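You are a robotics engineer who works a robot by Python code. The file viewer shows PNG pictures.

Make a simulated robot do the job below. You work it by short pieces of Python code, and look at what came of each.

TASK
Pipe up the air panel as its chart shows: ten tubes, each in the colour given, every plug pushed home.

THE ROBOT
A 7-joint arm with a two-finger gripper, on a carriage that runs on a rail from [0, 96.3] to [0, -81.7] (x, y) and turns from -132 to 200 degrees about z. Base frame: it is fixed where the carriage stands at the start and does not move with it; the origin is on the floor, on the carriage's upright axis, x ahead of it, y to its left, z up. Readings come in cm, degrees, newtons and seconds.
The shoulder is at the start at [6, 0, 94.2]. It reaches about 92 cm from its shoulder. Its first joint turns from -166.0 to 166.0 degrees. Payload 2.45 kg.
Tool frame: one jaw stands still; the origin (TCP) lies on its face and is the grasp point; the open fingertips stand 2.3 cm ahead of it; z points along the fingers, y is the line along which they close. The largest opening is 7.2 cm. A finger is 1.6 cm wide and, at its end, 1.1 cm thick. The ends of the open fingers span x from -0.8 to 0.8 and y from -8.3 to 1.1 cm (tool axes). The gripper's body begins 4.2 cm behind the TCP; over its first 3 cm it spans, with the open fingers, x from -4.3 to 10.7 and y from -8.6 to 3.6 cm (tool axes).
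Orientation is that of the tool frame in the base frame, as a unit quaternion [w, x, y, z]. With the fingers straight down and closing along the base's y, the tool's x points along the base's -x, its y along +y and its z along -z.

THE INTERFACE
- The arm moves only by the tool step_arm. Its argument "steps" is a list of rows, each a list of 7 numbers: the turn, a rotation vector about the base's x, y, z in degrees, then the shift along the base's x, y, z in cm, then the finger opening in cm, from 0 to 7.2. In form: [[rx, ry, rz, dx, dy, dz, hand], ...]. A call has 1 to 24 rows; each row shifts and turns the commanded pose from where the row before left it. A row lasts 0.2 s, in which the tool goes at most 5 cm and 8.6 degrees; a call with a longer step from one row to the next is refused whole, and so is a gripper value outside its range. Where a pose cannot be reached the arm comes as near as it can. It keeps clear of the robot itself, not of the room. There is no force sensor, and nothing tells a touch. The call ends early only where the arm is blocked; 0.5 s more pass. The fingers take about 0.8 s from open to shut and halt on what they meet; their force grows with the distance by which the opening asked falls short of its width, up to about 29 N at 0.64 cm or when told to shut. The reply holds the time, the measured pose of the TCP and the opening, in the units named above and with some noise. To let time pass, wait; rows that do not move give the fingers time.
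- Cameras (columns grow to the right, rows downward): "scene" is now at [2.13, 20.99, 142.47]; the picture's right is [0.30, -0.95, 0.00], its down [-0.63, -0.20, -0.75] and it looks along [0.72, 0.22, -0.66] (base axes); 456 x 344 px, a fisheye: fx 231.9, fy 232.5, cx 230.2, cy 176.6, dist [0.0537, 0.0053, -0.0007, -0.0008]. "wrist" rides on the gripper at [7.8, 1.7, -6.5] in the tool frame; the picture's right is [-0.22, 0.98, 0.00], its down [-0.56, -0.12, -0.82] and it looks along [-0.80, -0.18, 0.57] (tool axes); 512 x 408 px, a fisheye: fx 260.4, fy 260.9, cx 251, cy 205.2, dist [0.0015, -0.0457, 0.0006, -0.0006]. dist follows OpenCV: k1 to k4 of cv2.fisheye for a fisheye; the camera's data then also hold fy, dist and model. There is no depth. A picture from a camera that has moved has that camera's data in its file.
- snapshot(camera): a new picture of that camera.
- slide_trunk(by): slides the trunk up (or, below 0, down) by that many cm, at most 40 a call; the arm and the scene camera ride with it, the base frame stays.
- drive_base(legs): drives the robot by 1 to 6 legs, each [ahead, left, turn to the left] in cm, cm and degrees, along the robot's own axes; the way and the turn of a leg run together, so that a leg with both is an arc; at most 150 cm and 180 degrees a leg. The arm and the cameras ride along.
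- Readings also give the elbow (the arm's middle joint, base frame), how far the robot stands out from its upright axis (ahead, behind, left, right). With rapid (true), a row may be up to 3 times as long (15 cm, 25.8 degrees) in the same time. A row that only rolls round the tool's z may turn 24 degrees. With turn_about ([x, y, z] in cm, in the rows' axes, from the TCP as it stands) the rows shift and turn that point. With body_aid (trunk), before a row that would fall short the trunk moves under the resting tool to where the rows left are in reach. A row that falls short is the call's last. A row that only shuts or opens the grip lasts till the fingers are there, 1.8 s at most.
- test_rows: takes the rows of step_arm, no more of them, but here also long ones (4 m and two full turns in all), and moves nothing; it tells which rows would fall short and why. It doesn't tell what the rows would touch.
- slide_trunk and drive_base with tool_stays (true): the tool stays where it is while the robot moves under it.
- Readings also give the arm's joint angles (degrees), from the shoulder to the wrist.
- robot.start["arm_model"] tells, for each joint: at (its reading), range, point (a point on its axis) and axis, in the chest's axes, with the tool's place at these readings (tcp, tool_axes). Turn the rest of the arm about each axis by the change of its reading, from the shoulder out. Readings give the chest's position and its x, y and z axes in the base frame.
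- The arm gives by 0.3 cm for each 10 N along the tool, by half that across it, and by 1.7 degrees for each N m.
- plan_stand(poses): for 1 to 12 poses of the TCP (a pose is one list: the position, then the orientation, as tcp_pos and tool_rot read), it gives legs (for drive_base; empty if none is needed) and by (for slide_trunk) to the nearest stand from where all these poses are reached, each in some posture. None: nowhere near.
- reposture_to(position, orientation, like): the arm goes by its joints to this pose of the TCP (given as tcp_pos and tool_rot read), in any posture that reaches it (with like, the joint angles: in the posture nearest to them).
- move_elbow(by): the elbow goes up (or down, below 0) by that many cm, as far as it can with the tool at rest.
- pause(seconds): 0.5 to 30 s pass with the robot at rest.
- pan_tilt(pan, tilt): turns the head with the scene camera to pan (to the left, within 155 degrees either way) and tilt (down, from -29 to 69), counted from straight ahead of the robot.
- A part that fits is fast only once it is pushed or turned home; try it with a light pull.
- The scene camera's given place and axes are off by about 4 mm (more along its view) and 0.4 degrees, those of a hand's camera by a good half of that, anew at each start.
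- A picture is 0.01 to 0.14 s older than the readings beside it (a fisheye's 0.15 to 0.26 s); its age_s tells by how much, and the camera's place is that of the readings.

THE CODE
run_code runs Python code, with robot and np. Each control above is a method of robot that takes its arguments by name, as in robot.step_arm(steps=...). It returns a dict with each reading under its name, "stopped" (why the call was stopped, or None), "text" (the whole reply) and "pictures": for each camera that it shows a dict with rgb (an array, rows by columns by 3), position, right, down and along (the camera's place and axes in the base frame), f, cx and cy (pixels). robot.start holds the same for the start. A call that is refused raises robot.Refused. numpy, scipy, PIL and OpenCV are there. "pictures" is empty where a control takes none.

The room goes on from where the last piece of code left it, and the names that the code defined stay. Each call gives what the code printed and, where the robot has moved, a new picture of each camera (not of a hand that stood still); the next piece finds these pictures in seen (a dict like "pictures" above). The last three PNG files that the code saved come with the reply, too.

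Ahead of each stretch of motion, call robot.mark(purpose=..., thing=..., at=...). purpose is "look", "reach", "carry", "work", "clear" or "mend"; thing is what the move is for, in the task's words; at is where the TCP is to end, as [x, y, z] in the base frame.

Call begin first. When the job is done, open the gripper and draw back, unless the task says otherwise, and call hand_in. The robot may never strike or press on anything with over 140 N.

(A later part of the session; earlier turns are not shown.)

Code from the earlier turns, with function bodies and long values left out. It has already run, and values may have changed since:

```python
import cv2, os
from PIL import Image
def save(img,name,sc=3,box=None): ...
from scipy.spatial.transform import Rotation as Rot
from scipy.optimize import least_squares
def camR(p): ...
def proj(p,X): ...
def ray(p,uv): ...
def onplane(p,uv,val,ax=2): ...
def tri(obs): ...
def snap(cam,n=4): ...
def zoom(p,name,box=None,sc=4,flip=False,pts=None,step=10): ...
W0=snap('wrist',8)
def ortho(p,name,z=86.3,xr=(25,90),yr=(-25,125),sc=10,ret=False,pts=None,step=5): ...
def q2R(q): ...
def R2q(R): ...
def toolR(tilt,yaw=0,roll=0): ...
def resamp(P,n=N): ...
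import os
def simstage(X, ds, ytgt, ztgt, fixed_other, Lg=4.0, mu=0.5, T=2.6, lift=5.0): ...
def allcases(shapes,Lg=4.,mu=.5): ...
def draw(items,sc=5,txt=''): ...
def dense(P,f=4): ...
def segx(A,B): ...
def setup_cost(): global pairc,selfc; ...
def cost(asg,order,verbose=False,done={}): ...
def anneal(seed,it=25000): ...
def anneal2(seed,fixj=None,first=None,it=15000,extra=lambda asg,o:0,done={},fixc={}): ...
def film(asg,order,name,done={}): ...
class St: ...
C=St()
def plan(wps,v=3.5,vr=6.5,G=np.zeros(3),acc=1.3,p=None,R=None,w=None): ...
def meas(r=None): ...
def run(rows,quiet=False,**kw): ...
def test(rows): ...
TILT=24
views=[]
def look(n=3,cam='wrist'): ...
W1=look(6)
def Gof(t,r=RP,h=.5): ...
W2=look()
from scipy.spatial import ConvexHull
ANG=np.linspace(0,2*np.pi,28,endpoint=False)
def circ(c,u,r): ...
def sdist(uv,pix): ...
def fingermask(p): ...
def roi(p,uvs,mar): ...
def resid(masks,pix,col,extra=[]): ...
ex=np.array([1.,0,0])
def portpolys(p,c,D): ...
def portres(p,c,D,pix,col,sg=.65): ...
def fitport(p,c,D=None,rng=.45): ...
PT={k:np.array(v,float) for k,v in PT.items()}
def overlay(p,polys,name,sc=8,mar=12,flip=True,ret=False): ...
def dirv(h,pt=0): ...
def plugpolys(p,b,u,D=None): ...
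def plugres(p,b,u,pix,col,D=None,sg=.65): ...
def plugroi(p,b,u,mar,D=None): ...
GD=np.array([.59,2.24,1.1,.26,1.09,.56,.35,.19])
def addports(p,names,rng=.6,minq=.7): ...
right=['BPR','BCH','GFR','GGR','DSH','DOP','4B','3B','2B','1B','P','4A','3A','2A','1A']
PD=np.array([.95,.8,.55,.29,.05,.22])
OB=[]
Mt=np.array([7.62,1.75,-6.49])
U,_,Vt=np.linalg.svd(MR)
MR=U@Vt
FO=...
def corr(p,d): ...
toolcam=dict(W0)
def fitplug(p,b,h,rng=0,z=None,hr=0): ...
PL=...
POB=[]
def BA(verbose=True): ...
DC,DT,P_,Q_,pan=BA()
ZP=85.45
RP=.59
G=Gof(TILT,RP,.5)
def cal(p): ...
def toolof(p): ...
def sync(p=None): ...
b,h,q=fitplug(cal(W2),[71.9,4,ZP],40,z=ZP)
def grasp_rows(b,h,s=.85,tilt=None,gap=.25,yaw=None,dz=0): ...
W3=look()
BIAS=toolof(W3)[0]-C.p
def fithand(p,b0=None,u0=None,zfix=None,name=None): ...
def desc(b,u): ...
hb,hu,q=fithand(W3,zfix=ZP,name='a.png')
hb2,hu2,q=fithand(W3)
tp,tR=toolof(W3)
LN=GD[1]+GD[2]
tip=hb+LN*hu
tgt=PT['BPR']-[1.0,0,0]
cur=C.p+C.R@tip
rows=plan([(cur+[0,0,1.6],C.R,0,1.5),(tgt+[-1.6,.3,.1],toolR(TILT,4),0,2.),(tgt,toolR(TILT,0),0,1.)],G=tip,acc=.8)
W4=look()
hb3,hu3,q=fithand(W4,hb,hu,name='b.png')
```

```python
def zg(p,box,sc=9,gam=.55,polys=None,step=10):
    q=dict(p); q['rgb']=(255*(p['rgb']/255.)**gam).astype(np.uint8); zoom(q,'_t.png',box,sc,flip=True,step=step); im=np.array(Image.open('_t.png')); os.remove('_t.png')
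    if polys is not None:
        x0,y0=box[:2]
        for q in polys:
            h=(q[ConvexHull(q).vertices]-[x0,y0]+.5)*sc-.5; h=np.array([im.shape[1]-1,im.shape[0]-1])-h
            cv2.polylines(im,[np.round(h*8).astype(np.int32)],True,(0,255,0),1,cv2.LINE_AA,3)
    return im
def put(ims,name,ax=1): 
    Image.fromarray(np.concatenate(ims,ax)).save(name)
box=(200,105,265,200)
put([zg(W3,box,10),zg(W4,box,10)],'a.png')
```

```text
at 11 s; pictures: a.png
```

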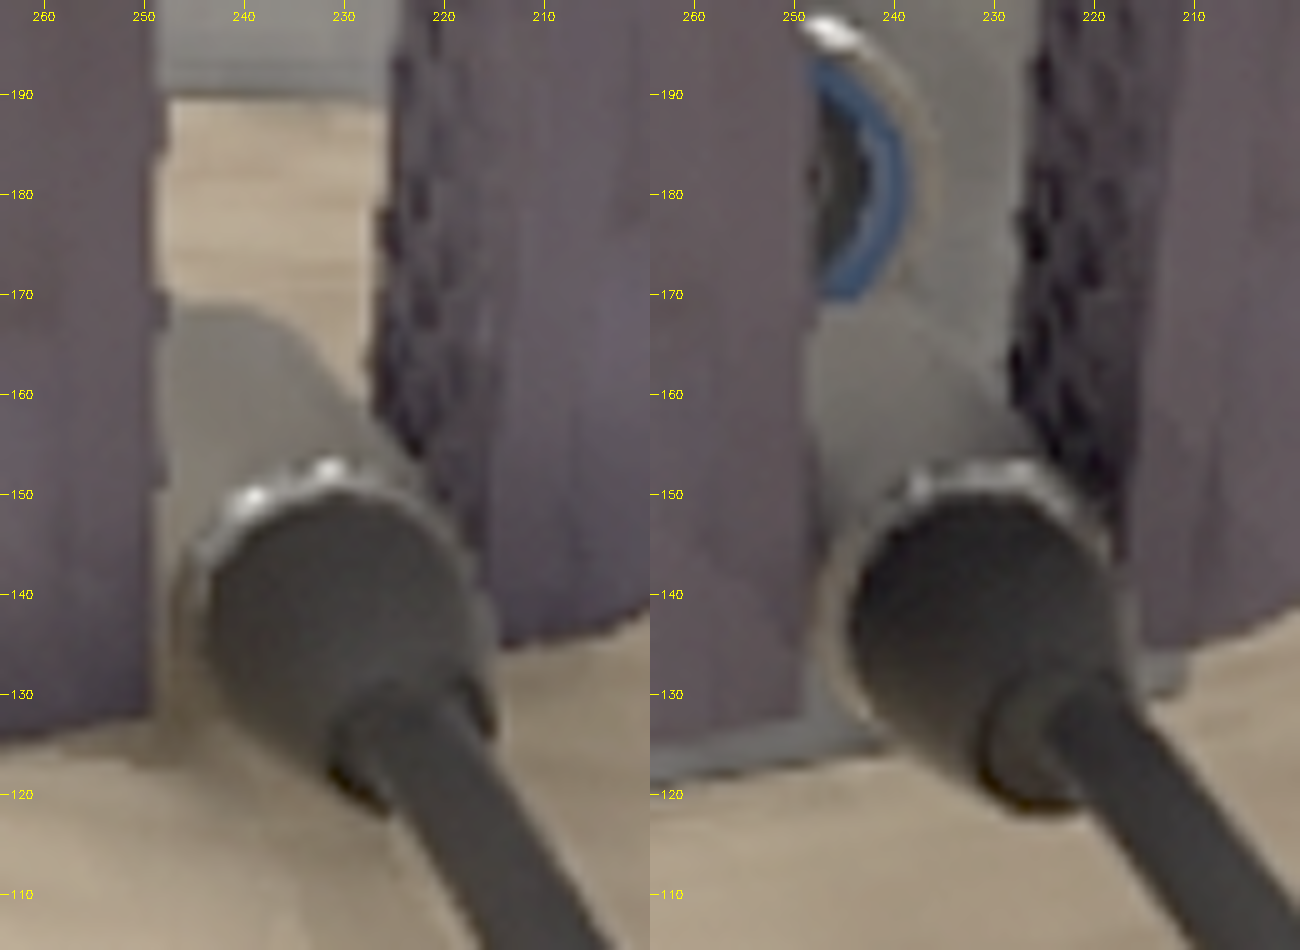

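```python
from scipy.ndimage import map_coordinates
def hullpts(uv,step=1.5):
    h=uv[ConvexHull(uv).vertices]; h=np.vstack([h,h[:1]]); s=np.r_[0,np.cumsum(np.linalg.norm(np.diff(h,axis=0),axis=1))]
    t=np.arange(0,s[-1],step); f=lambda t:np.stack([np.interp(t%s[-1],s,h[:,i]) for i in(0,1)],1)
    P=f(t); d=f(t+1)-f(t-1); d/=np.linalg.norm(d,axis=1,keepdims=True); return P,np.stack([d[:,1],-d[:,0]],1)
def edgefind(p,P,Nn,rng):
    if 'sq' not in p: p['sq']=np.sqrt(p['rgb'].astype(float)+6)*16
    t=np.arange(-rng-1,rng+1.01,.25); Tn=np.stack([-Nn[:,1],Nn[:,0]],1); pr=0
    for o in(-.8,0,.8):
        Q=P[:,None]+t[None,:,None]*Nn[:,None]+o*Tn[:,None]
        pr=pr+np.stack([map_coordinates(p['sq'][...,c],[Q[...,1],Q[...,0]],order=1) for c in range(3)],-1)/3
    g=np.linalg.norm(pr[:,6:]-pr[:,:-6],axis=2); tt=t[3:-3]; gw=g*np.exp(-.5*(tt/(rng*.9))**2); i=gw.argmax(1); out=[]
    for k in range(len(P)):
        j=slice(max(0,i[k]-3),i[k]+4); w=np.maximum(g[k,j]-.7*g[k,i[k]],0)+1e-9; out.append((tt[j]@w)/w.sum())
    return P+np.array(out)[:,None]*Nn,g[np.arange(len(P)),i]
def handedges(pc,b,u,rng,D=None,inhand=True):
    q=plugpolys(pc,b,u,D); E=[]
    rear=q[2][len(ANG):].mean(0); tdir=rear-q[2][:len(ANG)].mean(0); tdir/=np.linalg.norm(tdir)
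    for k in((1,2) if inhand else (0,1,2)):
        P,Nn=hullpts(q[k]); ok=np.ones(len(P),bool)
        if inhand: ok&=(P[:,0]<246.5)
        else: ok&=~fingermask(pc)[np.clip(P[:,1].astype(int),0,407),np.clip(P[:,0].astype(int),0,511)]
        if k==0: ok&=sdist(q[1],P)>1.2
        if k==1:
            ok&=sdist(q[2],P)>(2.5 if inhand else 1.5)
            if not inhand: ok&=sdist(q[0],P)>1
        if k==2:
            d=P-rear; ok&=~((d@tdir)/np.linalg.norm(d,axis=1)>.72)
        if ok.any(): Q,g=edgefind(pc,P[ok],Nn[ok],rng); E.append((k,Q,np.clip(g/25,0,1)**1.5))
    return E
def edgeres(pc,b,u,E,D=None):
    q=plugpolys(pc,b,u,D); return np.concatenate([sdist(q[k],Q)*w for k,Q,w in E])/.5
RG=.58
def fithand(p,b0=None,u0=None,zfix=None,tsig=4.,bsig=.4):
    pc=cal(p); tp,tR=toolof(p)
    b0=np.array([G[0]+.75*np.cos(np.radians(TILT)),-RG,G[2]-.75*np.sin(np.radians(TILT))]) if b0 is None else b0
    t0=TILT if u0 is None else np.degrees(np.arctan2(u0[2],-u0[0]))
    def un(x):
        t=np.radians(t0+20*(x[3]-1)); u=np.array([-np.cos(t),np.radians(20*(x[4]-1)),np.sin(t)]); u/=np.linalg.norm(u)
        return b0+x[:3]-1,u
    x=np.ones(5)
    for rng in(5,4,2.5,1.5,1.5):
        b,u=un(x); E=handedges(pc,tp+tR@b,tR@u,rng)
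        def f(x):
            b,u=un(x); e=[(b[1]+.8*u[1]+RG)/.04,np.degrees(u[1])/.7,20*(x[3]-1)/tsig,(x[0]-1)/bsig,(x[2]-1)/bsig]
            if zfix is not None: e+=[((tp+tR@(b+1.1*u))[2]-zfix)/.04]
            r=edgeres(pc,tp+tR@b,tR@u,E); r=np.sign(r)*np.sqrt(np.log1p(r**2))*.7
            return np.r_[r,e]
        r=least_squares(f,x,diff_step=.002,max_nfev=25); x=r.x
    b,u=un(x); return b,u,float(np.sqrt(np.mean(edgeres(pc,tp+tR@b,tR@u,E)**2))*.5)
# refine the plug's dimensions by edges on the loose plugs of the last pictures
sets=[(cal(W2),np.array([71.92,3.99,ZP]),40.),(cal(W2),np.array([68.7,7.9,ZP]),40.),(cal(W3),np.array([68.7,7.9,ZP]),40.),(cal(W4),np.array([76.4,14.72,ZP]),7.),(cal(W2),np.array([75.73,19.63,ZP]),7.)]
sets=[(p,*fitplug(p,b,h,rng=.25)[:2]) for p,b,h in sets]
D=GD.copy(); D[0]=.63
for rng in(2.5,1.5,1.5):
    Es=[handedges(p,b,dirv(h),rng,D,False) for p,b,h in sets]
    f=lambda x:np.concatenate([edgeres(p,b+[x[7+3*i]-1,x[8+3*i]-1,0],dirv(h+20*(x[9+3*i]-1)),Es[i],np.r_[x[:7],.19]) for i,(p,b,h) in enumerate(sets)])
    r=least_squares(f,np.r_[D[:7],np.ones(3*len(sets))],diff_step=.004,loss='cauchy'); x=r.x; D=np.r_[x[:7],.19]
    sets=[(p,b+[x[7+3*i]-1,x[8+3*i]-1,0],h+20*(x[9+3*i]-1)) for i,(p,b,h) in enumerate(sets)]
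print(D); [print(b,round(h,1)) for p,b,h in sets]; GD=D
hb,hu,q=fithand(W3,zfix=ZP); print(desc(hb,hu),q)
hb3,hu3,q=fithand(W3); print(desc(hb3,hu3),q)
hb4,hu4,q=fithand(W4,hb,hu); print(desc(hb4,hu4),q)
def hp(p,b,u): tp,tR=toolof(p); return plugpolys(cal(p),tp+tR@b,tR@u)[:3]
put([zg(W3,box,7,polys=hp(W3,hb,hu)),zg(W4,box,7,polys=hp(W4,hb4,hu4)+portpolys(cal(W4),PT['BPR'],PD)[1:3])],'a.png')
for k in('BPR','BCH','GFR','GGR'): r=fitport(cal(W4),PT[k],rng=.15); print(k,r[0]-PT[k],r[1:])
```

```text
[0.65 2.33 1.28 0.3  1.09 0.59 0.33 0.19]
[71.86  3.94 85.45] 39.8
[68.61  7.84 85.45] 39.5
[68.48  7.78 85.45] 39.4
[76.96 14.75 85.45] 5.8
[75.61 19.7  85.45] 6.9
band [ 0.99 -0.63  1.63] grip at s=0.90, axis above G 0.02, tilt 24.8 yaw 0.4 0.5744976260281542
band [ 1.02 -0.62  1.6 ] grip at s=0.93, axis above G 0.03, tilt 24.9 yaw 0.5 0.5940146315918398
band [ 0.85 -0.65  1.79] grip at s=0.70, axis above G -0.04, tilt 23.4 yaw 0.1 0.5870390361769068
BPR [ 0.   -0.03  0.21] (np.float64(0.33458582710505413), 878)
BCH [ 0.   -0.2   0.22] (np.float64(0.8132798149011063), 1125)
GFR [ 0.   -0.49  0.25] (np.float64(0.8144096984368414), 762)
GGR [ 0.   -0.82  0.28] (np.float64(0.8784885010507872), 476)
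at 11 s; pictures: a.png
```

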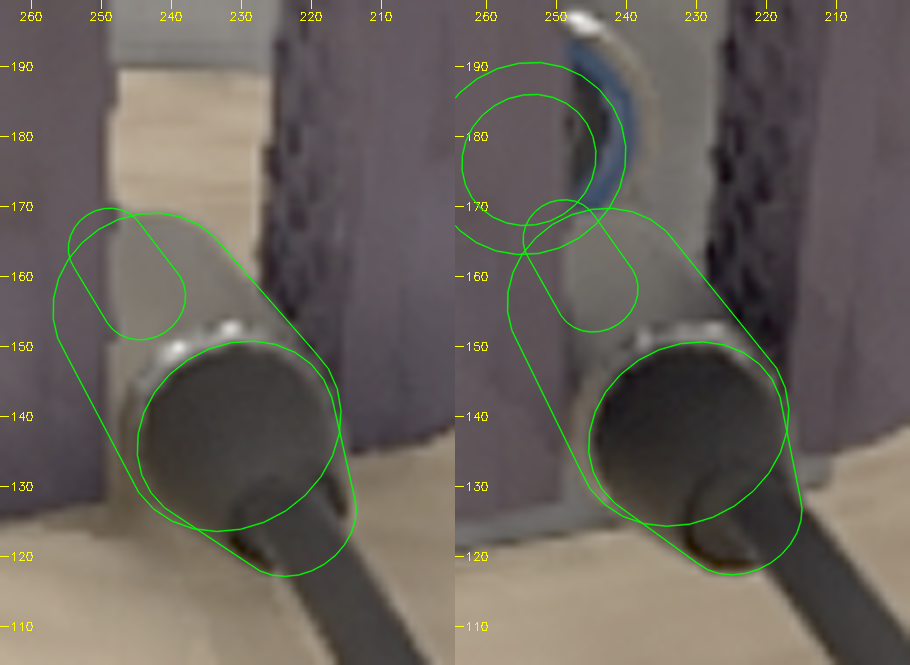

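```python
W5=look(); print(W5['position']-W4['position'],W5['age_s'],W4['age_s'],np.abs(W5['rgb'].astype(int)-W4['rgb']).mean(),np.abs(seen['wrist']['rgb'].astype(int)-W4['rgb']).mean())
for k in('BCH','GFR','GGR'): r=fitport(cal(W5),PT[k],rng=.45); print(k,r[0]-PT[k],r[1:])
print(C.last['pictures'].keys())
if 'wrist' in C.last['pictures']:
    q=C.last['pictures']['wrist']; print(q['position']-W5['position'],q['age_s'])
    for k in('BCH','GFR','GGR'): r=fitport(cal(q),PT[k],rng=.45); print(k,r[0]-PT[k],r[1:])
print(open('now.json').read()[:1500]); print(os.listdir('pics')[-5:])
```

```text
[0. 0. 0.] 0.218 0.218 1.3088522518382353 2.0634318831699345
BCH [ 0.   -0.2   0.22] (np.float64(0.8136633625281988), 1125)
GFR [ 0.   -0.49  0.25] (np.float64(0.7327431367828428), 789)
GGR [ 0.   -0.81  0.28] (np.float64(0.7239681450866557), 490)
dict_keys([])
{"scene": "pics/066_scene", "wrist": "pics/066_wrist"}
['035_scene.png', '001_scene.json', '011_wrist.json', '013_wrist.json', '067_wrist.json']
at 11 s; pictures: none, as the robot has not moved
```

```python
views.pop()
C.last=robot.pause(seconds=.5); W5=look(); print(W5['position']-W4['position'],W5['age_s'],np.abs(W5['rgb'].astype(int)-W4['rgb']).mean(), meas()[0],toolof(W5)[0],C.p)
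for k in('BCH','GFR','GGR'): r=fitport(cal(W5),PT[k],rng=.45); print(k,r[0]-PT[k],r[1:])
```

```text
[-0.03  0.01  0.01] 0.226 6.1263770807802285 [76.12  3.86 90.48] [76.01  3.81 90.51] [75.94  3.8  90.46]
BCH [0.   0.07 0.09] (np.float64(0.7713594786722533), 1109)
GFR [0.   0.07 0.08] (np.float64(0.6983026402411763), 738)
GGR [0.   0.01 0.08] (np.float64(0.66101749093904), 474)
at 11 s; pictures: scene, wrist
```

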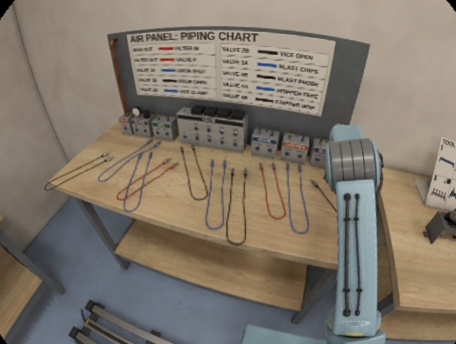

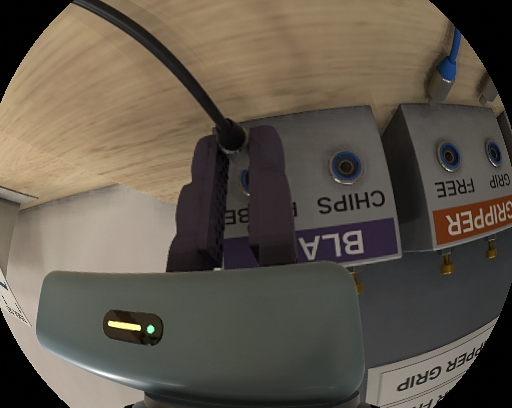

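```python
print([v['id'] for v in views],W3['id'],W4['id'],W5['id'])
loose={1,2,3,W4['id']}
def addports(p,names,rng=.3,minq=.6,maxobl=66):
    out=[]; pc=cal(p); pc['fm']=fingermask(p)
    for k in names:
        d=PT[k]-pc['position']
        if np.degrees(np.arccos(d[0]/np.linalg.norm(d)))>maxobl: continue
        uv=proj(pc,circ(PT[k],ex,.75))
        if uv.min()<5 or uv[:,0].max()>506 or uv[:,1].max()>402 or fingermask(p)[uv[:,1].astype(int),uv[:,0].astype(int)].mean()>.3: continue
        r=fitport(pc,PT[k],rng=rng)
        if r is None or r[1]<minq: continue
        out.append((k,r[0],r[1])); OB.append((p['id'],k,proj(pc,r[0])[0],1.))
    print([(k,(c-PT[k])[1:].round(2).tolist(),round(float(q),2)) for k,c,q in out])
    return out
addports(W3,right); addports(W5,right)
def fitplug2(p,b,h,rng=.5,z=None,hr=0):
    b,h,q=fitplug(p,b,h,rng=rng,z=z,hr=hr)
    for rg in(2,1.5):
        E=handedges(p,b,dirv(h),rg,None,False)
        r=least_squares(lambda x:edgeres(p,b+[x[0]-1,x[1]-1,0],dirv(h+20*(x[2]-1)),E),[1.,1,1],diff_step=.004,loss='cauchy')
        b=b+[r.x[0]-1,r.x[1]-1,0]; h=h+20*(r.x[2]-1)
    return b,h,q
POB=[]
PL={'K4R':([71.86,3.94,ZP],40),'K4L':([68.55,7.8,ZP],40),'B4R':([76.4,14.7,ZP],6.5),'B4L':([75.7,19.65,ZP],7),'R2R':([73.85,24.85,ZP],19)}
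for k,ps in {'K4R':(W1,W2),'K4L':(W0,W1,W2,W3),'B4R':(W1,W3,W5),'B4L':(W1,W2,W3),'R2R':(W1,W2,W3)}.items():
    for p in ps:
        b1,h1,q=fitplug2(cal(p),*PL[k]); print(k,p['id'],b1,round(h1,1),round(q,2)); POB.append((p['id'],k,proj(cal(p),b1)[0],1.))
def BA(verbose=True):
    names=sorted({o[1] for o in OB}); pn=sorted({o[1] for o in POB}); ids=sorted({o[0] for o in OB+POB}); nv=len(ids)
    sg=np.array([[.5]*3+[.5]*3 if i in loose else [.025]*3+[.05]*3 for i in ids])
    def un(x):
        d=x[:6]; dt=x[6:9]; x0,xs,zl,zs,zu,zp=x[9:15]; ys=x[15:15+len(names)]; pp=x[15+len(names):15+len(names)+2*len(pn)].reshape(-1,2); dv=x[15+len(names)+2*len(pn):].reshape(nv,6)
        P={k:np.array([x0+xs*(y-50)/100,y,(zu if k[-1]=='A' else zl)+zs*(y-50)/100]) for k,y in zip(names,ys)}
        return d,dt,P,{k:np.r_[q,zp] for k,q in zip(pn,pp)},dv
    def f(x):
        d,dt,P,Q,dv=un(x); R=[]
        for n,i in enumerate(ids):
            c=corr(views[i],d+dv[n]); o=[(P[k],uv,w/.3) for j,k,uv,w in OB if j==i]+[(Q[k],uv,w/.5) for j,k,uv,w in POB if j==i]
            R.append(((proj(c,[a[0] for a in o])-[a[1] for a in o])*np.array([a[2] for a in o])[:,None]).ravel())
        tc=corr(toolcam,d); fr=(proj(tc,np.array([a[0] for a in FO])+dt)-[a[1] for a in FO]).ravel()/1.2
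        R+= [d[:3]/.25,d[3:]/.3,dt/.12,[x[12]/.1],(dv/sg).ravel(),fr]
        return np.concatenate(R)
    x0=np.r_[DC,DT,80.4,0,88.9,0,93.9,85.5,[PT[k][1] for k in names],np.ravel([PL[k][0][:2] for k in pn]),np.zeros(6*nv)]
    r=least_squares(f,x0,loss='soft_l1'); d,dt,P,Q,dv=un(r.x); sd=np.sqrt(np.diag(np.linalg.inv(r.jac.T@r.jac)))
    if verbose: print('d',d,'dt',dt,'panel',r.x[9:15],'\nsd',sd[:15],'rms',np.sqrt(np.mean(r.fun[:2*len(OB+POB)]**2)),'finger',r.fun[-10:]*1.2); print({i:dv[n].round(2).tolist() for n,i in enumerate(ids) if np.abs(dv[n]).max()>.04})
    return d,dt,P,Q,r.x[9:15]
DC,DT,P_,Q_,pan=BA(); print({k:v.round(2).tolist() for k,v in P_.items()}); print(Q_)
```

```text
[0, 2, 2, 3, 4, 5, 6] 4 5 6
[('BCH', [0.05, -0.06], 0.71), ('GFR', [0.11, -0.07], 0.77), ('GGR', [0.04, -0.09], 0.74), ('DSH', [0.07, -0.07], 0.79), ('DOP', [0.08, -0.07], 0.8)]
[('BCH', [0.07, 0.09], 0.77), ('GFR', [0.07, 0.08], 0.7), ('GGR', [0.01, 0.08], 0.66)]
K4R 2 [71.89  3.97 85.45] 39.8 0.9
K4R 3 [71.86  3.94 85.45] 39.8 0.93
K4L 0 [68.47  7.74 85.45] 39.6 0.88
K4L 2 [68.68  7.86 85.45] 39.6 0.89
K4L 3 [68.61  7.84 85.45] 39.6 0.9
K4L 4 [68.48  7.78 85.45] 39.4 0.89
B4R 2 [76.34 14.69 85.45] 6.7 0.74
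B4R 4 [76.21 14.69 85.45] 7.6 0.65
B4R 6 [76.44 14.88 85.45] 6.6 0.68
B4L 2 [75.67 19.65 85.45] 5.8 0.83
B4L 3 [75.61 19.7  85.45] 6.9 0.75
B4L 4 [75.54 19.6  85.45] 8.0 0.64
R2R 2 [73.81 24.89 85.45] 18.5 0.85
R2R 3 [73.74 24.94 85.45] 20.3 0.84
R2R 4 [73.7  24.83 85.45] 20.5 0.8
d [-0.21  0.03  0.26 -0.04  0.05 -0.16] dt [ 0.05 -0.12 -0.01] panel [80.35 -0.54 88.85 -0.02 93.88 85.46] 
sd [0.1  0.12 0.08 0.08 0.09 0.11 0.1  0.11 0.11 0.13 0.33 0.14 0.1  0.14 0.14] rms 0.2730449538263274 finger [-1.2   0.07  1.1  -0.52  1.24  1.1  -0.57 -0.38  0.1   0.02]
{2: [0.02, 0.04, -0.15, 0.04, 0.0, -0.06], 3: [0.11, -0.05, -0.02, -0.16, -0.23, 0.03], 4: [-0.0, 0.05, 0.0, -0.03, -0.0, 0.01]}
{'1A': [80.3, 60.3, 93.87], '1B': [80.3, 60.31, 88.85], '2A': [80.33, 54.52, 93.87], '2B': [80.33, 54.52, 88.85], '3A': [80.36, 48.72, 93.88], '3B': [80.36, 48.71, 88.85], '4A': [80.39, 42.93, 93.88], '4B': [80.39, 42.92, 88.85], 'BCH': [80.58, 8.38, 88.86], 'BPR': [80.61, 3.13, 88.86], 'DOP': [80.44, 33.42, 88.85], 'DSH': [80.47, 28.22, 88.85], 'GFR': [80.54, 15.71, 88.86], 'GGR': [80.51, 20.92, 88.86], 'P': [80.27, 66.29, 88.85]}
{'B4L': array([75.59, 19.65, 85.46]), 'B4R': array([76.29, 14.72, 85.46]), 'K4L': array([68.56,  7.79, 85.46]), 'K4R': array([71.81,  3.92, 85.46]), 'R2R': array([73.73, 24.89, 85.46])}
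at 11 s; pictures: none, as the robot has not moved
```

```python
for k,v in P_.items(): PT[k]=v
for k in('VOP','VCL','FOUT','FIN','MAIN'): PT[k]=np.array([80.3,PT[k][1]+.1,88.85])
ZP=85.46
FIXP=np.array([(247.3,126.5),(262,123.5),(272,124),(277,128),(284,145),(286.5,170),(292.5,200),(298,264),(247.3,268)])
MOVP=np.array([(229,163),(226,230),(225,272),(165,274),(171,240),(176,195),(180,183),(188,180),(188,160),(193,140),(203,134),(215,132)])
PLGP=np.array([(249,171.5),(240,171.5),(232,166),(214,142),(211,125),(222,115),(232,118),(249,132)])
_fm_col=fingermask
def fingermask(p):
    if 'fm' not in p:
        if p.get('w',9)<1.45:
            m=np.zeros((408,512),np.uint8)
            for q in(FIXP,MOVP,PLGP): cv2.fillPoly(m,[np.round(q).astype(np.int32)],1)
            m[260:,30:370]=1; p['fm']=m>0
        else:
            m=_fm_col(p).astype(np.uint8); cv2.fillPoly(m,[np.round(FIXP).astype(np.int32)],1); p['fm']=m>0
    return p['fm']
for v in views: v.pop('fm',None)
occupied={}
def register(p,target=None,off0=np.zeros(3),rng=.3,verbose=True,maxd=22,skip=()):
    """offset o: the panel as the picture sees it is PT+o"""
    pc=cal(p); pc['fm']=fingermask(p); O=[]; ref=PT[target] if target else pc['position']+[14,0,0]
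    for k in PT:
        c=PT[k]+off0; d=c-pc['position']
        if k in occupied or k in skip or np.linalg.norm(PT[k]-ref)>maxd or np.degrees(np.arccos(d[0]/np.linalg.norm(d)))>58: continue
        uv=proj(pc,circ(c,ex,.7))
        if uv.min()<5 or uv[:,0].max()>506 or uv[:,1].max()>402: continue
        hid=pc['fm'][uv[:,1].astype(int),uv[:,0].astype(int)].mean()
        if hid>.78: continue
        r=fitport(pc,c,rng=rng)
        if r is None or r[1]<.6: continue
        O.append((k,proj(pc,r[0])[0],(1 if hid<.25 else .6)/(1+np.linalg.norm(PT[k]-ref)/10),r[0]-PT[k],r[1]))
    if not O: print('no ports'); return off0
    f=lambda o:np.r_[np.concatenate([(proj(pc,PT[k]+o)[0]-uv)*w/.3 for k,uv,w,_,_ in O]),(o-off0)/.2]
    r=least_squares(f,off0,loss='soft_l1')
    if verbose: print('reg',r.x,[(k,(proj(pc,PT[k]+r.x)[0]-uv).round(1).tolist(),round(float(q),2)) for k,uv,w,_,q in O])
    return r.x
LN=GD[1]+GD[2]
o=register(W5,'BPR')
hb,hu,q=fithand(W3,zfix=ZP); print(desc(hb,hu),q)
hb5,hu5,q=fithand(W5,hb,hu,tsig=1.5,bsig=.1); print(desc(hb5,hu5),q)
tp,tR=toolof(W5); print('tip-port',tp+tR@(hb+LN*hu)-PT['BPR']-o,'axis',tR@hu,'| now',tp+tR@(hb5+LN*hu5)-PT['BPR']-o,tR@hu5)
put([zg(W5,(200,105,275,205),7,polys=hp(W5,hb5,hu5)+portpolys(cal(W5),PT['BPR']+o,PD)[1:3])],'a.png')
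```

```text
reg [0.01 0.   0.05] [('BCH', [-0.0, -0.1], 0.76), ('GFR', [0.1, 0.1], 0.68), ('GGR', [-0.1, -0.0], 0.64)]
band [ 1.02 -0.63  1.61] grip at s=0.93, axis above G 0.02, tilt 24.9 yaw 0.5 0.5803628548927243
band [ 0.93 -0.63  1.7 ] grip at s=0.82, axis above G -0.01, tilt 24.2 yaw -0.0 0.6451648969275966
tip-port [-1.28  0.02 -0.33] axis [ 1.    0.01 -0.01] | now [-1.17 -0.02 -0.33] [ 1. -0. -0.]
at 11 s; pictures: a.png
```

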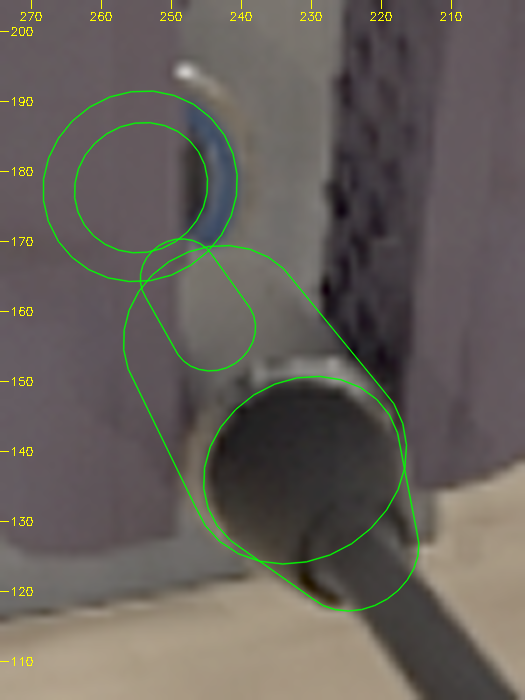

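```python
Z=lambda n=2,w=None:[[0,0,0,0,0,0,C.w if w is None else w]]*n
def status(p,target,hb,hu,off0=np.zeros(3)):
    o=register(p,target,off0); b,u,q=fithand(p,hb,hu,tsig=2,bsig=.15); tp,tR=toolof(p)
    print(desc(b,u),round(q,2)); print('shoulder-port',tp+tR@(b+GD[1]*u)-PT[target]-o,'axis',tR@u,'tool-cmd',tp-C.p,np.degrees(Rot.from_matrix(tR@C.R.T).as_rotvec()))
    return o,b,u
hb=(hb+hb5)/2; hu=(hu+hu5)/2; hu/=np.linalg.norm(hu)
sync(W5); tip=hb+LN*hu; port=PT['BPR']+o
rows=plan([(port-[.4,0,0],C.R,0,.6),(port+[GD[2]+.2,0,0],C.R,0,.4)],G=tip,acc=.5)
robot.mark(purpose='work',thing='push black plug home in BLAST PROBE',at=(port+[GD[2],0,0]-C.R@tip).tolist())
run(rows+Z()); W6=look(); o6,b6,u6=status(W6,'BPR',hb,hu,o)
put([zg(W6,(200,105,275,205),7),zg(W6,(200,105,275,205),7,polys=hp(W6,b6,u6)+portpolys(cal(W6),PT['BPR']+o6,PD)[1:3])],'a.png')
```

```text
t 13.3 rows 10 tcp [78.34  3.82 90.86] err [-0.37  0.06  0.02] [ 0.02  0.61 -0.24] w 1.16 stopped None
reg [-0.08 -0.24  0.  ] [('BCH', [0.1, -0.1], 0.72), ('GFR', [-0.2, 0.3], 0.62)]
band [ 0.84 -0.65  1.82] grip at s=0.68, axis above G -0.07, tilt 23.6 yaw -0.1 0.53
shoulder-port [ 0.   -0.01 -0.03] axis [ 1.   -0.01 -0.  ] tool-cmd [-0.46 -0.21 -0.01] [-0.04  0.62 -0.12]
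at 14 s; pictures: scene, wrist, a.png
```

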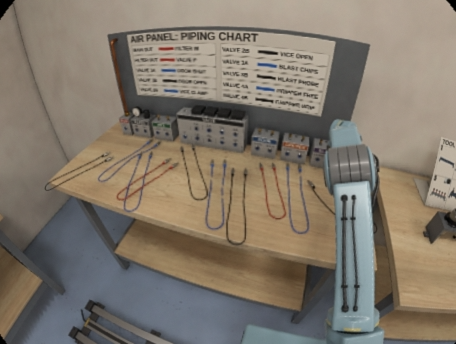

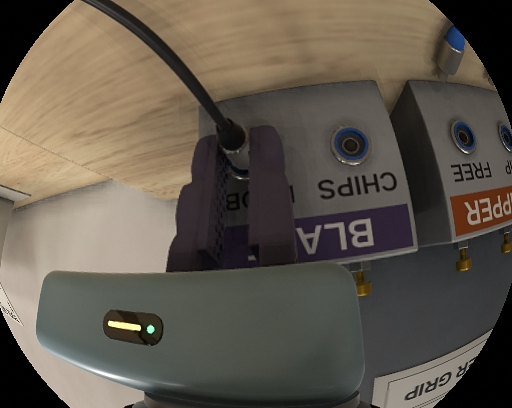

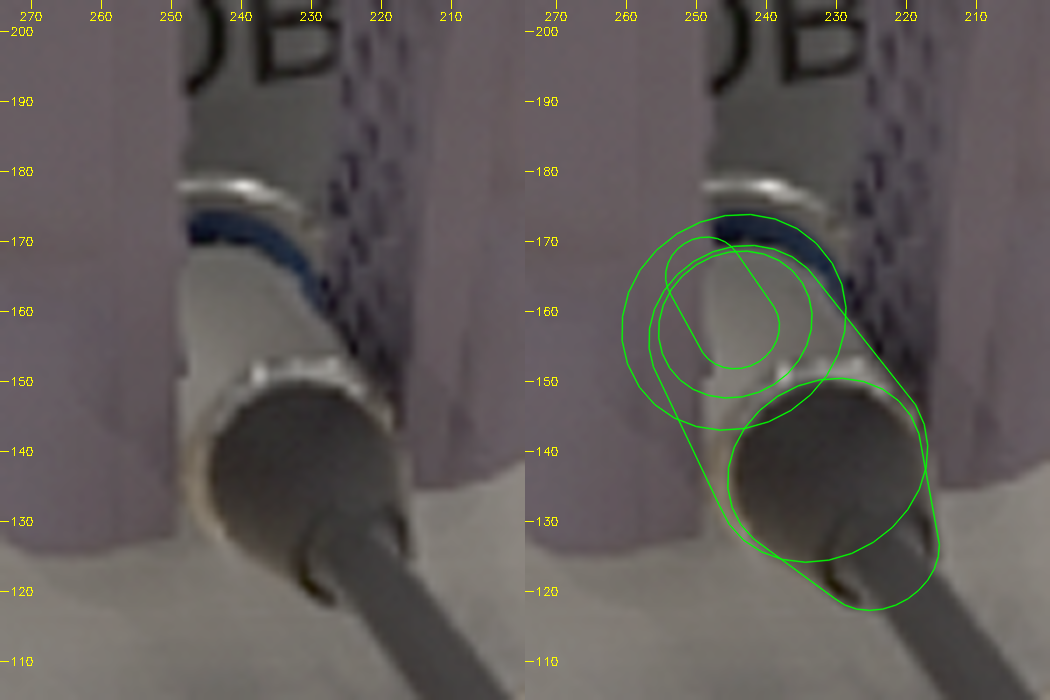

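```python
def facealign(pa,pb,yr,zr=(85.6,92.6),fx=None,x0=None):
    """pose of picture b against picture a, from the print on the block faces. Returns corrected calibrated camera b."""
    A=cal(pa);B=cal(pb)
    ys=np.concatenate([np.arange(a,b,.06) for a,b in yr]); Y,Zz=np.meshgrid(ys,np.arange(zr[0],zr[1],.06)); Y=Y.ravel();Zz=Zz.ravel()
    X=np.stack([80.35-.0054*(Y-50)+.45,Y,Zz],1); ok=np.ones(len(X),bool)
    for k,c in PT.items(): ok&=np.hypot(Y-c[1],Zz-c[2])>1.25
    def hp_(p):
        g=np.log(p['rgb'].astype(np.float32).mean(2)+10); return cv2.GaussianBlur(g,(0,0),1.)-cv2.GaussianBlur(g,(0,0),4)
    ga,gb=hp_(pa),hp_(pb)
    for p,c in((pa,A),(pb,B)):
        uv=proj(c,X); m=cv2.dilate(fingermask(p).astype(np.uint8),np.ones((17,17),np.uint8))
        ok&=(uv[:,0]>10)&(uv[:,0]<495)&(uv[:,1]>10)&(uv[:,1]<398); ii=np.clip(uv,0,[511,407]).astype(int); ok&=m[ii[:,1],ii[:,0]]==0
    X=X[ok]; smp=lambda g,c:map_coordinates(g,proj(c,X)[:,::-1].T,order=1); va=smp(ga,A)
    if x0 is None: x0=np.zeros(6)
    x=x0
    r=least_squares(lambda d:np.r_[(smp(gb,corr(B,d-1))-va)/.05,(d[3:]-1)/.15*10],x+1,diff_step=.003,loss='soft_l1'); 
    c=corr(B,r.x-1); return c,np.corrcoef(smp(gb,c),va)[0,1]
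def toolfromcal(c):
    Rg=Rot.from_rotvec(np.radians(DC[3:])).as_matrix()@camR(c); pg=c['position']-Rg.T@DC[:3]; R=Rg.T@MR; return pg-R@Mt+R@DT,R
yr=[(1.3,10.4),(13.8,22.8)]
def where(p,ref,yr,pt,x0=None):
    c,q=facealign(ref,p,yr,x0=x0); tp,tR=toolfromcal(c); return tp+tR@pt,round(q,3)
sh=hb+GD[1]*hu
print('W6',where(W6,W5,yr,sh,np.r_[camR(W6)@-(o6-o),0,0,0]),port,'cmd',C.p+C.R@sh)
run([[0,0,0,.15,0,0,0]]*2+Z()); W7=look(); o7,b7,u7=status(W7,'BPR',hb,hu,o)
print('W7',where(W7,W5,yr,sh,np.r_[camR(W7)@-(o7-o),0,0,0]),'cmd',C.p+C.R@sh)
put([zg(p,(205,110,260,190),8) for p in(W5,W6,W7)],'a.png')
```

```text
W6 (array([80.48,  3.17, 88.94]), np.float64(0.978)) [80.62  3.14 88.91] cmd [80.82  3.13 88.91]
t 15.3 rows 4 tcp [78.87  3.87 90.8 ] err [-0.14  0.11 -0.04] [ 0.11  0.5  -0.1 ] w 1.16 stopped None
reg [0.02 0.04 0.07] [('BCH', [-0.0, -0.1], 0.71), ('GFR', [0.0, 0.2], 0.62)]
band [ 0.87 -0.65  1.79] grip at s=0.72, axis above G -0.05, tilt 23.8 yaw -0.2 0.5
shoulder-port [ 0.28 -0.02 -0.01] axis [ 1.   -0.01 -0.  ] tool-cmd [-0.36  0.06  0.07] [-0.01  0.36 -0.04]
W7 (array([80.82,  3.17, 88.93]), np.float64(0.972)) cmd [81.12  3.13 88.91]
at 15 s; pictures: scene, wrist, a.png
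```

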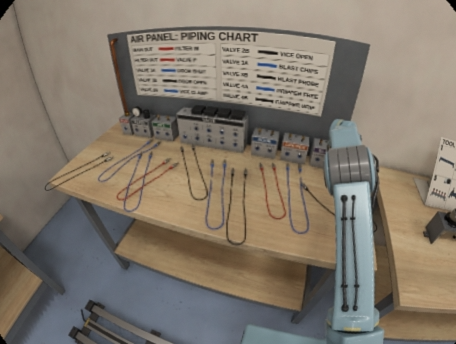

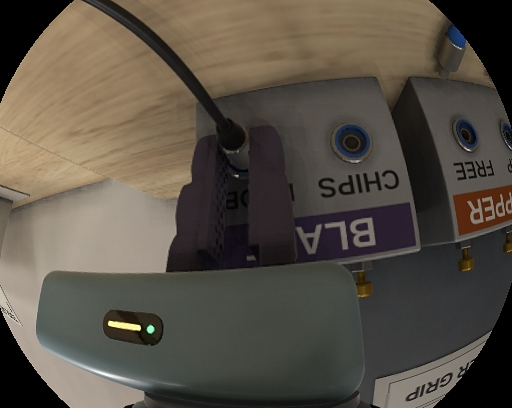

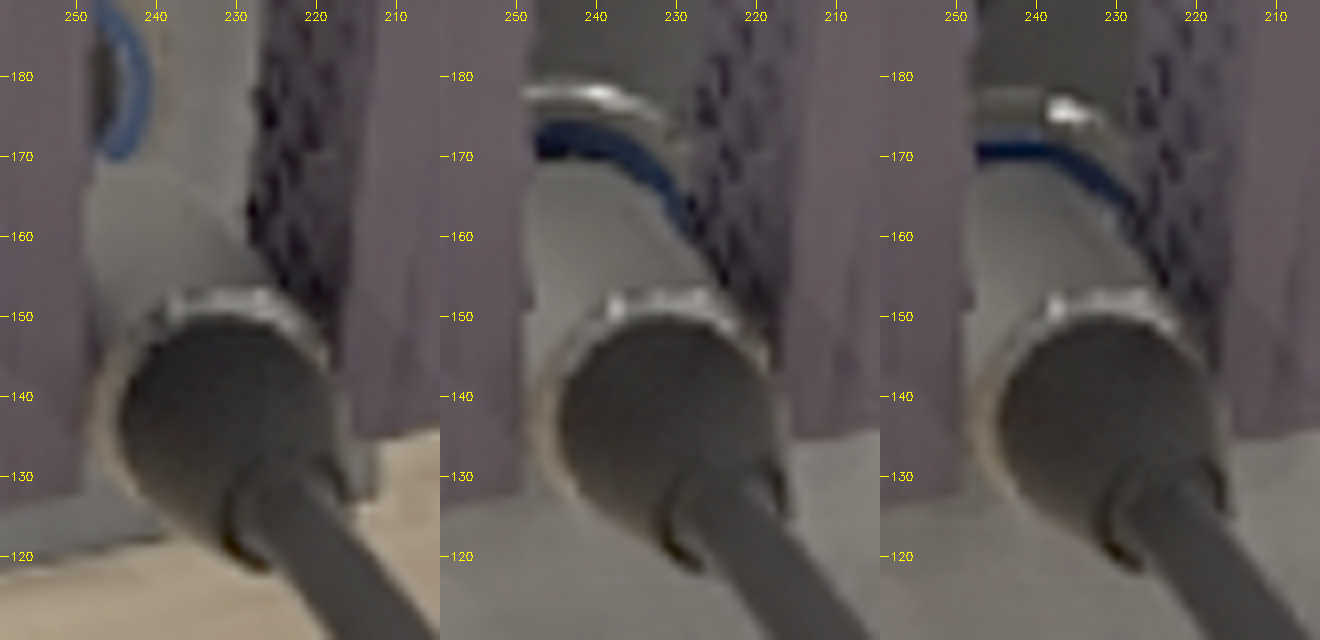

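```python
run([[0,0,0,.13,0,0,0]]*2+Z()); W8=look(); o8,b8,u8=status(W8,'BPR',hb,hu,o)
print('W8',where(W8,W5,yr,sh,np.r_[camR(W8)@-(o8-o),0,0,0]),'cmd',C.p+C.R@sh)
put([zg(p,(205,110,260,190),8) for p in(W7,W8)],'a.png')
```

```text
t 16.2 rows 4 tcp [78.92  3.87 90.8 ] err [-0.35  0.11 -0.04] [ 0.02  0.61 -0.24] w 1.16 stopped None
reg [-0.05 -0.02 -0.13] [('BCH', [0.0, -0.1], 0.7), ('GFR', [-0.0, 0.3], 0.61)]
band [ 0.89 -0.65  1.76] grip at s=0.75, axis above G -0.05, tilt 24.3 yaw -0.4 0.51
shoulder-port [ 0.31 -0.03 -0.03] axis [ 1.   -0.01 -0.01] tool-cmd [-0.61 -0.   -0.13] [-0.04  0.63 -0.25]
W8 (array([80.87,  3.17, 88.93]), np.float64(0.973)) cmd [81.38  3.13 88.91]
at 16 s; pictures: scene, wrist, a.png
```

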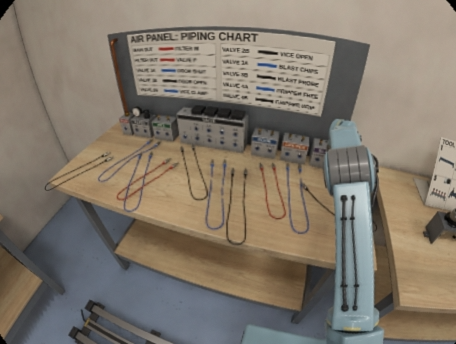

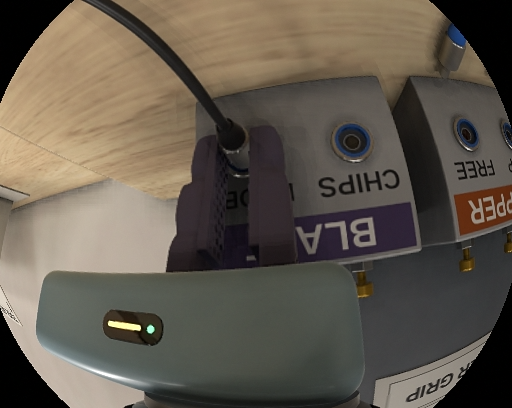

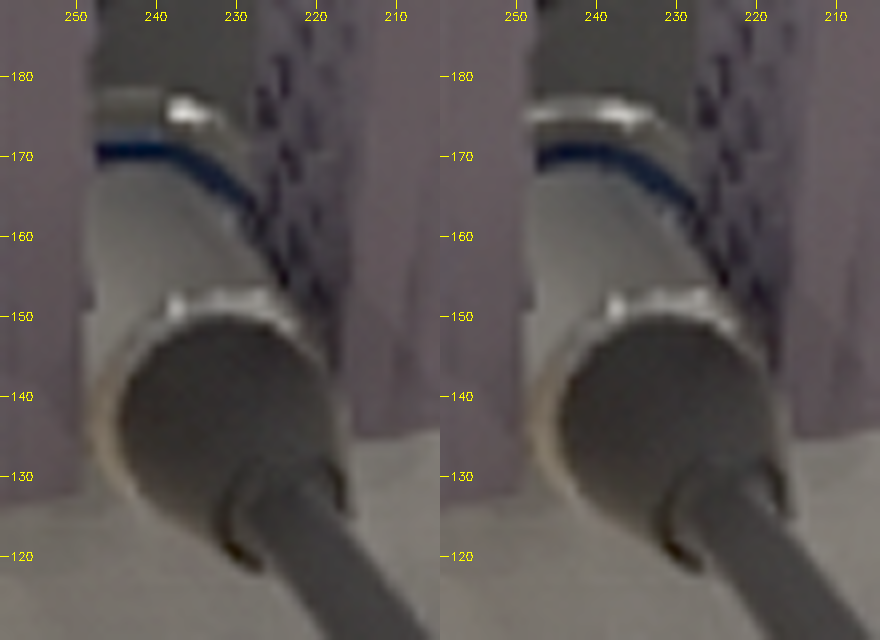

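```python
run([[0,0,0,-.3,0,0,0]]*3+Z()); W9=look(); o9,b9,u9=status(W9,'BPR',hb,hu,o)
print('W9',where(W9,W5,yr,sh,np.r_[camR(W9)@-(o9-o),0,0,0]),'cmd',C.p+C.R@sh)
put([zg(p,(205,110,260,190),8) for p in(W8,W9)],'a.png')
```

```text
t 17.3 rows 5 tcp [78.55  3.92 90.8 ] err [ 0.18  0.16 -0.04] [-0.28 -0.56  0.05] w 1.16 stopped None
reg [-0.05  0.02  0.02] [('BCH', [0.0, -0.1], 0.69), ('GFR', [-0.1, 0.3], 0.64)]
band [ 0.86 -0.65  1.79] grip at s=0.71, axis above G -0.06, tilt 23.7 yaw -0.1 0.54
shoulder-port [ 0.17 -0.03 -0.02] axis [ 1.   -0.    0.02] tool-cmd [ 0.07  0.03 -0.03] [-0.24 -0.48  0.04]
W9 (array([80.74,  3.18, 88.91]), np.float64(0.974)) cmd [80.48  3.13 88.91]
at 17 s; pictures: scene, wrist, a.png
```

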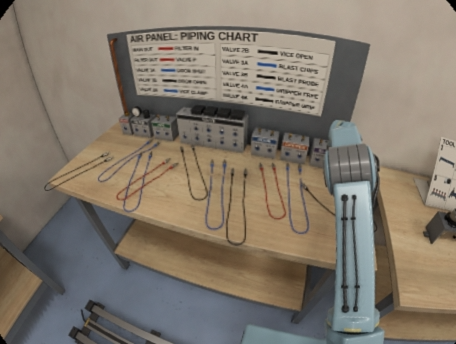

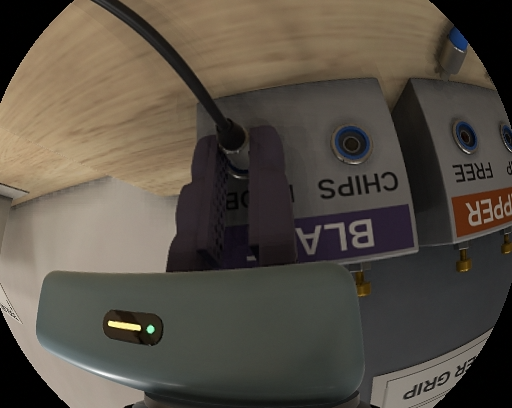

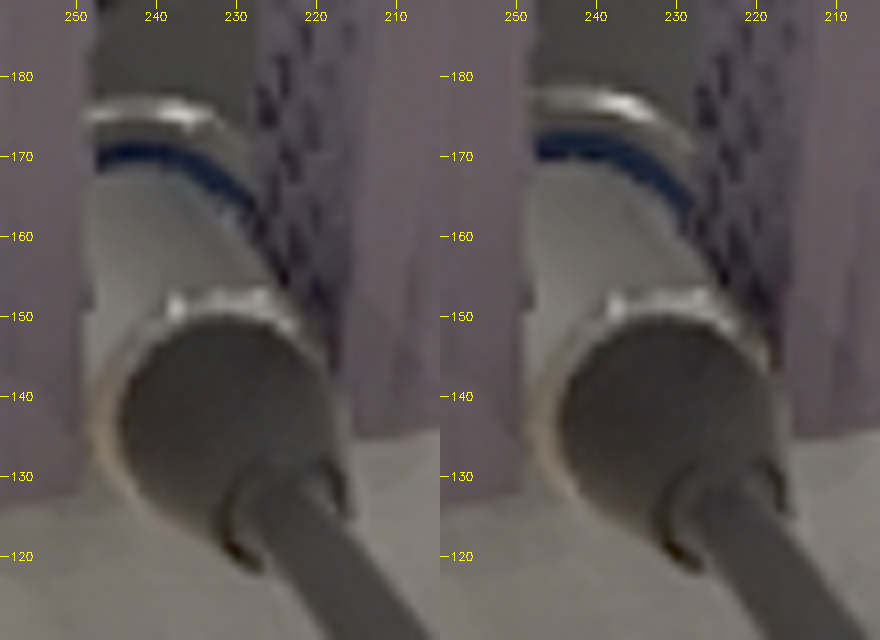

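```python
run([[0,0,0,-.125,0,0,0]]*2+Z()); W10=look(); o10,b10,u10=status(W10,'BPR',hb,hu,o)
print('W10',where(W10,W5,yr,sh,np.r_[camR(W10)@-(o10-o),0,0,0]),'cmd',C.p+C.R@sh)
put([zg(p,(205,110,260,190),8) for p in(W9,W10)],'a.png')
```

```text
t 18.2 rows 4 tcp [78.45  3.83 90.71] err [ 0.33  0.07 -0.13] [-0.1  -0.34  0.32] w 1.16 stopped None
reg [-0.06  0.09 -0.04] [('BCH', [-0.0, -0.1], 0.71), ('GFR', [-0.0, 0.4], 0.62)]
band [ 0.84 -0.65  1.82] grip at s=0.68, axis above G -0.07, tilt 23.7 yaw -0.2 0.49
shoulder-port [ 0.08 -0.04 -0.03] axis [ 1.   -0.    0.02] tool-cmd [ 0.19  0.09 -0.09] [-0.23 -0.46  0.07]
W10 (array([80.62,  3.17, 88.92]), np.float64(0.976)) cmd [80.23  3.13 88.91]
at 18 s; pictures: scene, wrist, a.png
```

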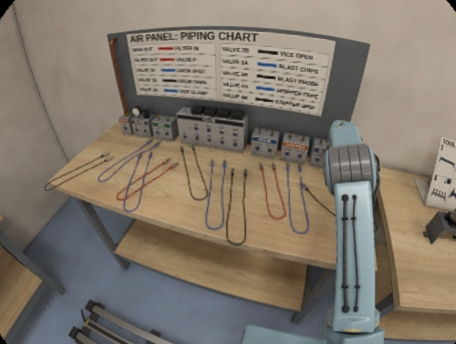

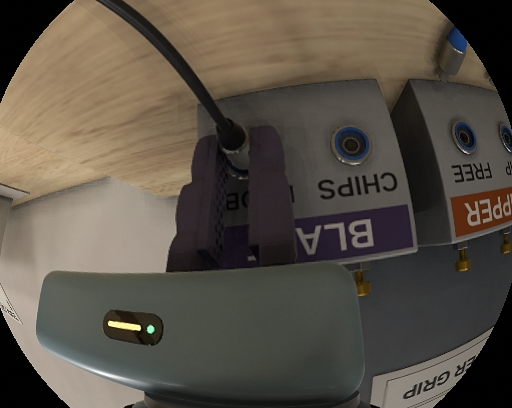

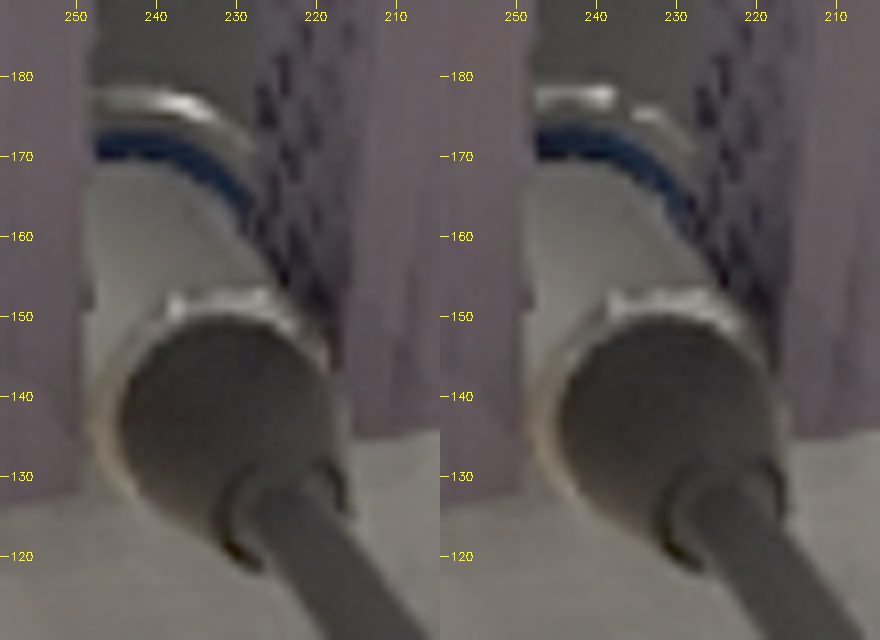

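```python
run([[0,0,0,.35,0,0,0]]*3+[[0,0,0,.2,0,0,0]]*2+Z()); W11=look(); o11,b11,u11=status(W11,'BPR',hb,hu,o)
print('W11',where(W11,W5,yr,sh,np.r_[camR(W11)@-(o11-o),0,0,0]),'cmd',C.p+C.R@sh)
put([zg(p,(205,110,260,190),8) for p in(W8,W11)],'a.png')
```

```text
t 19.7 rows 7 tcp [78.93  3.9  90.86] err [-0.64  0.14  0.02] [ 0.04  1.08 -0.35] w 1.16 stopped None
reg [ 0.03  0.   -0.14] [('BCH', [-0.0, -0.0], 0.7), ('GFR', [0.1, 0.1], 0.63)]
band [ 0.99 -0.68  1.8 ] grip at s=0.83, axis above G -0.11, tilt 23.2 yaw -0.3 0.5
shoulder-port [ 0.42 -0.03 -0.07] axis [ 1.   -0.01 -0.  ] tool-cmd [-0.62  0.05 -0.15] [ 0.01  1.08 -0.36]
W11 (array([81.04,  3.19, 88.92]), np.float64(0.97)) cmd [81.68  3.13 88.91]
at 20 s; pictures: scene, wrist, a.png
```

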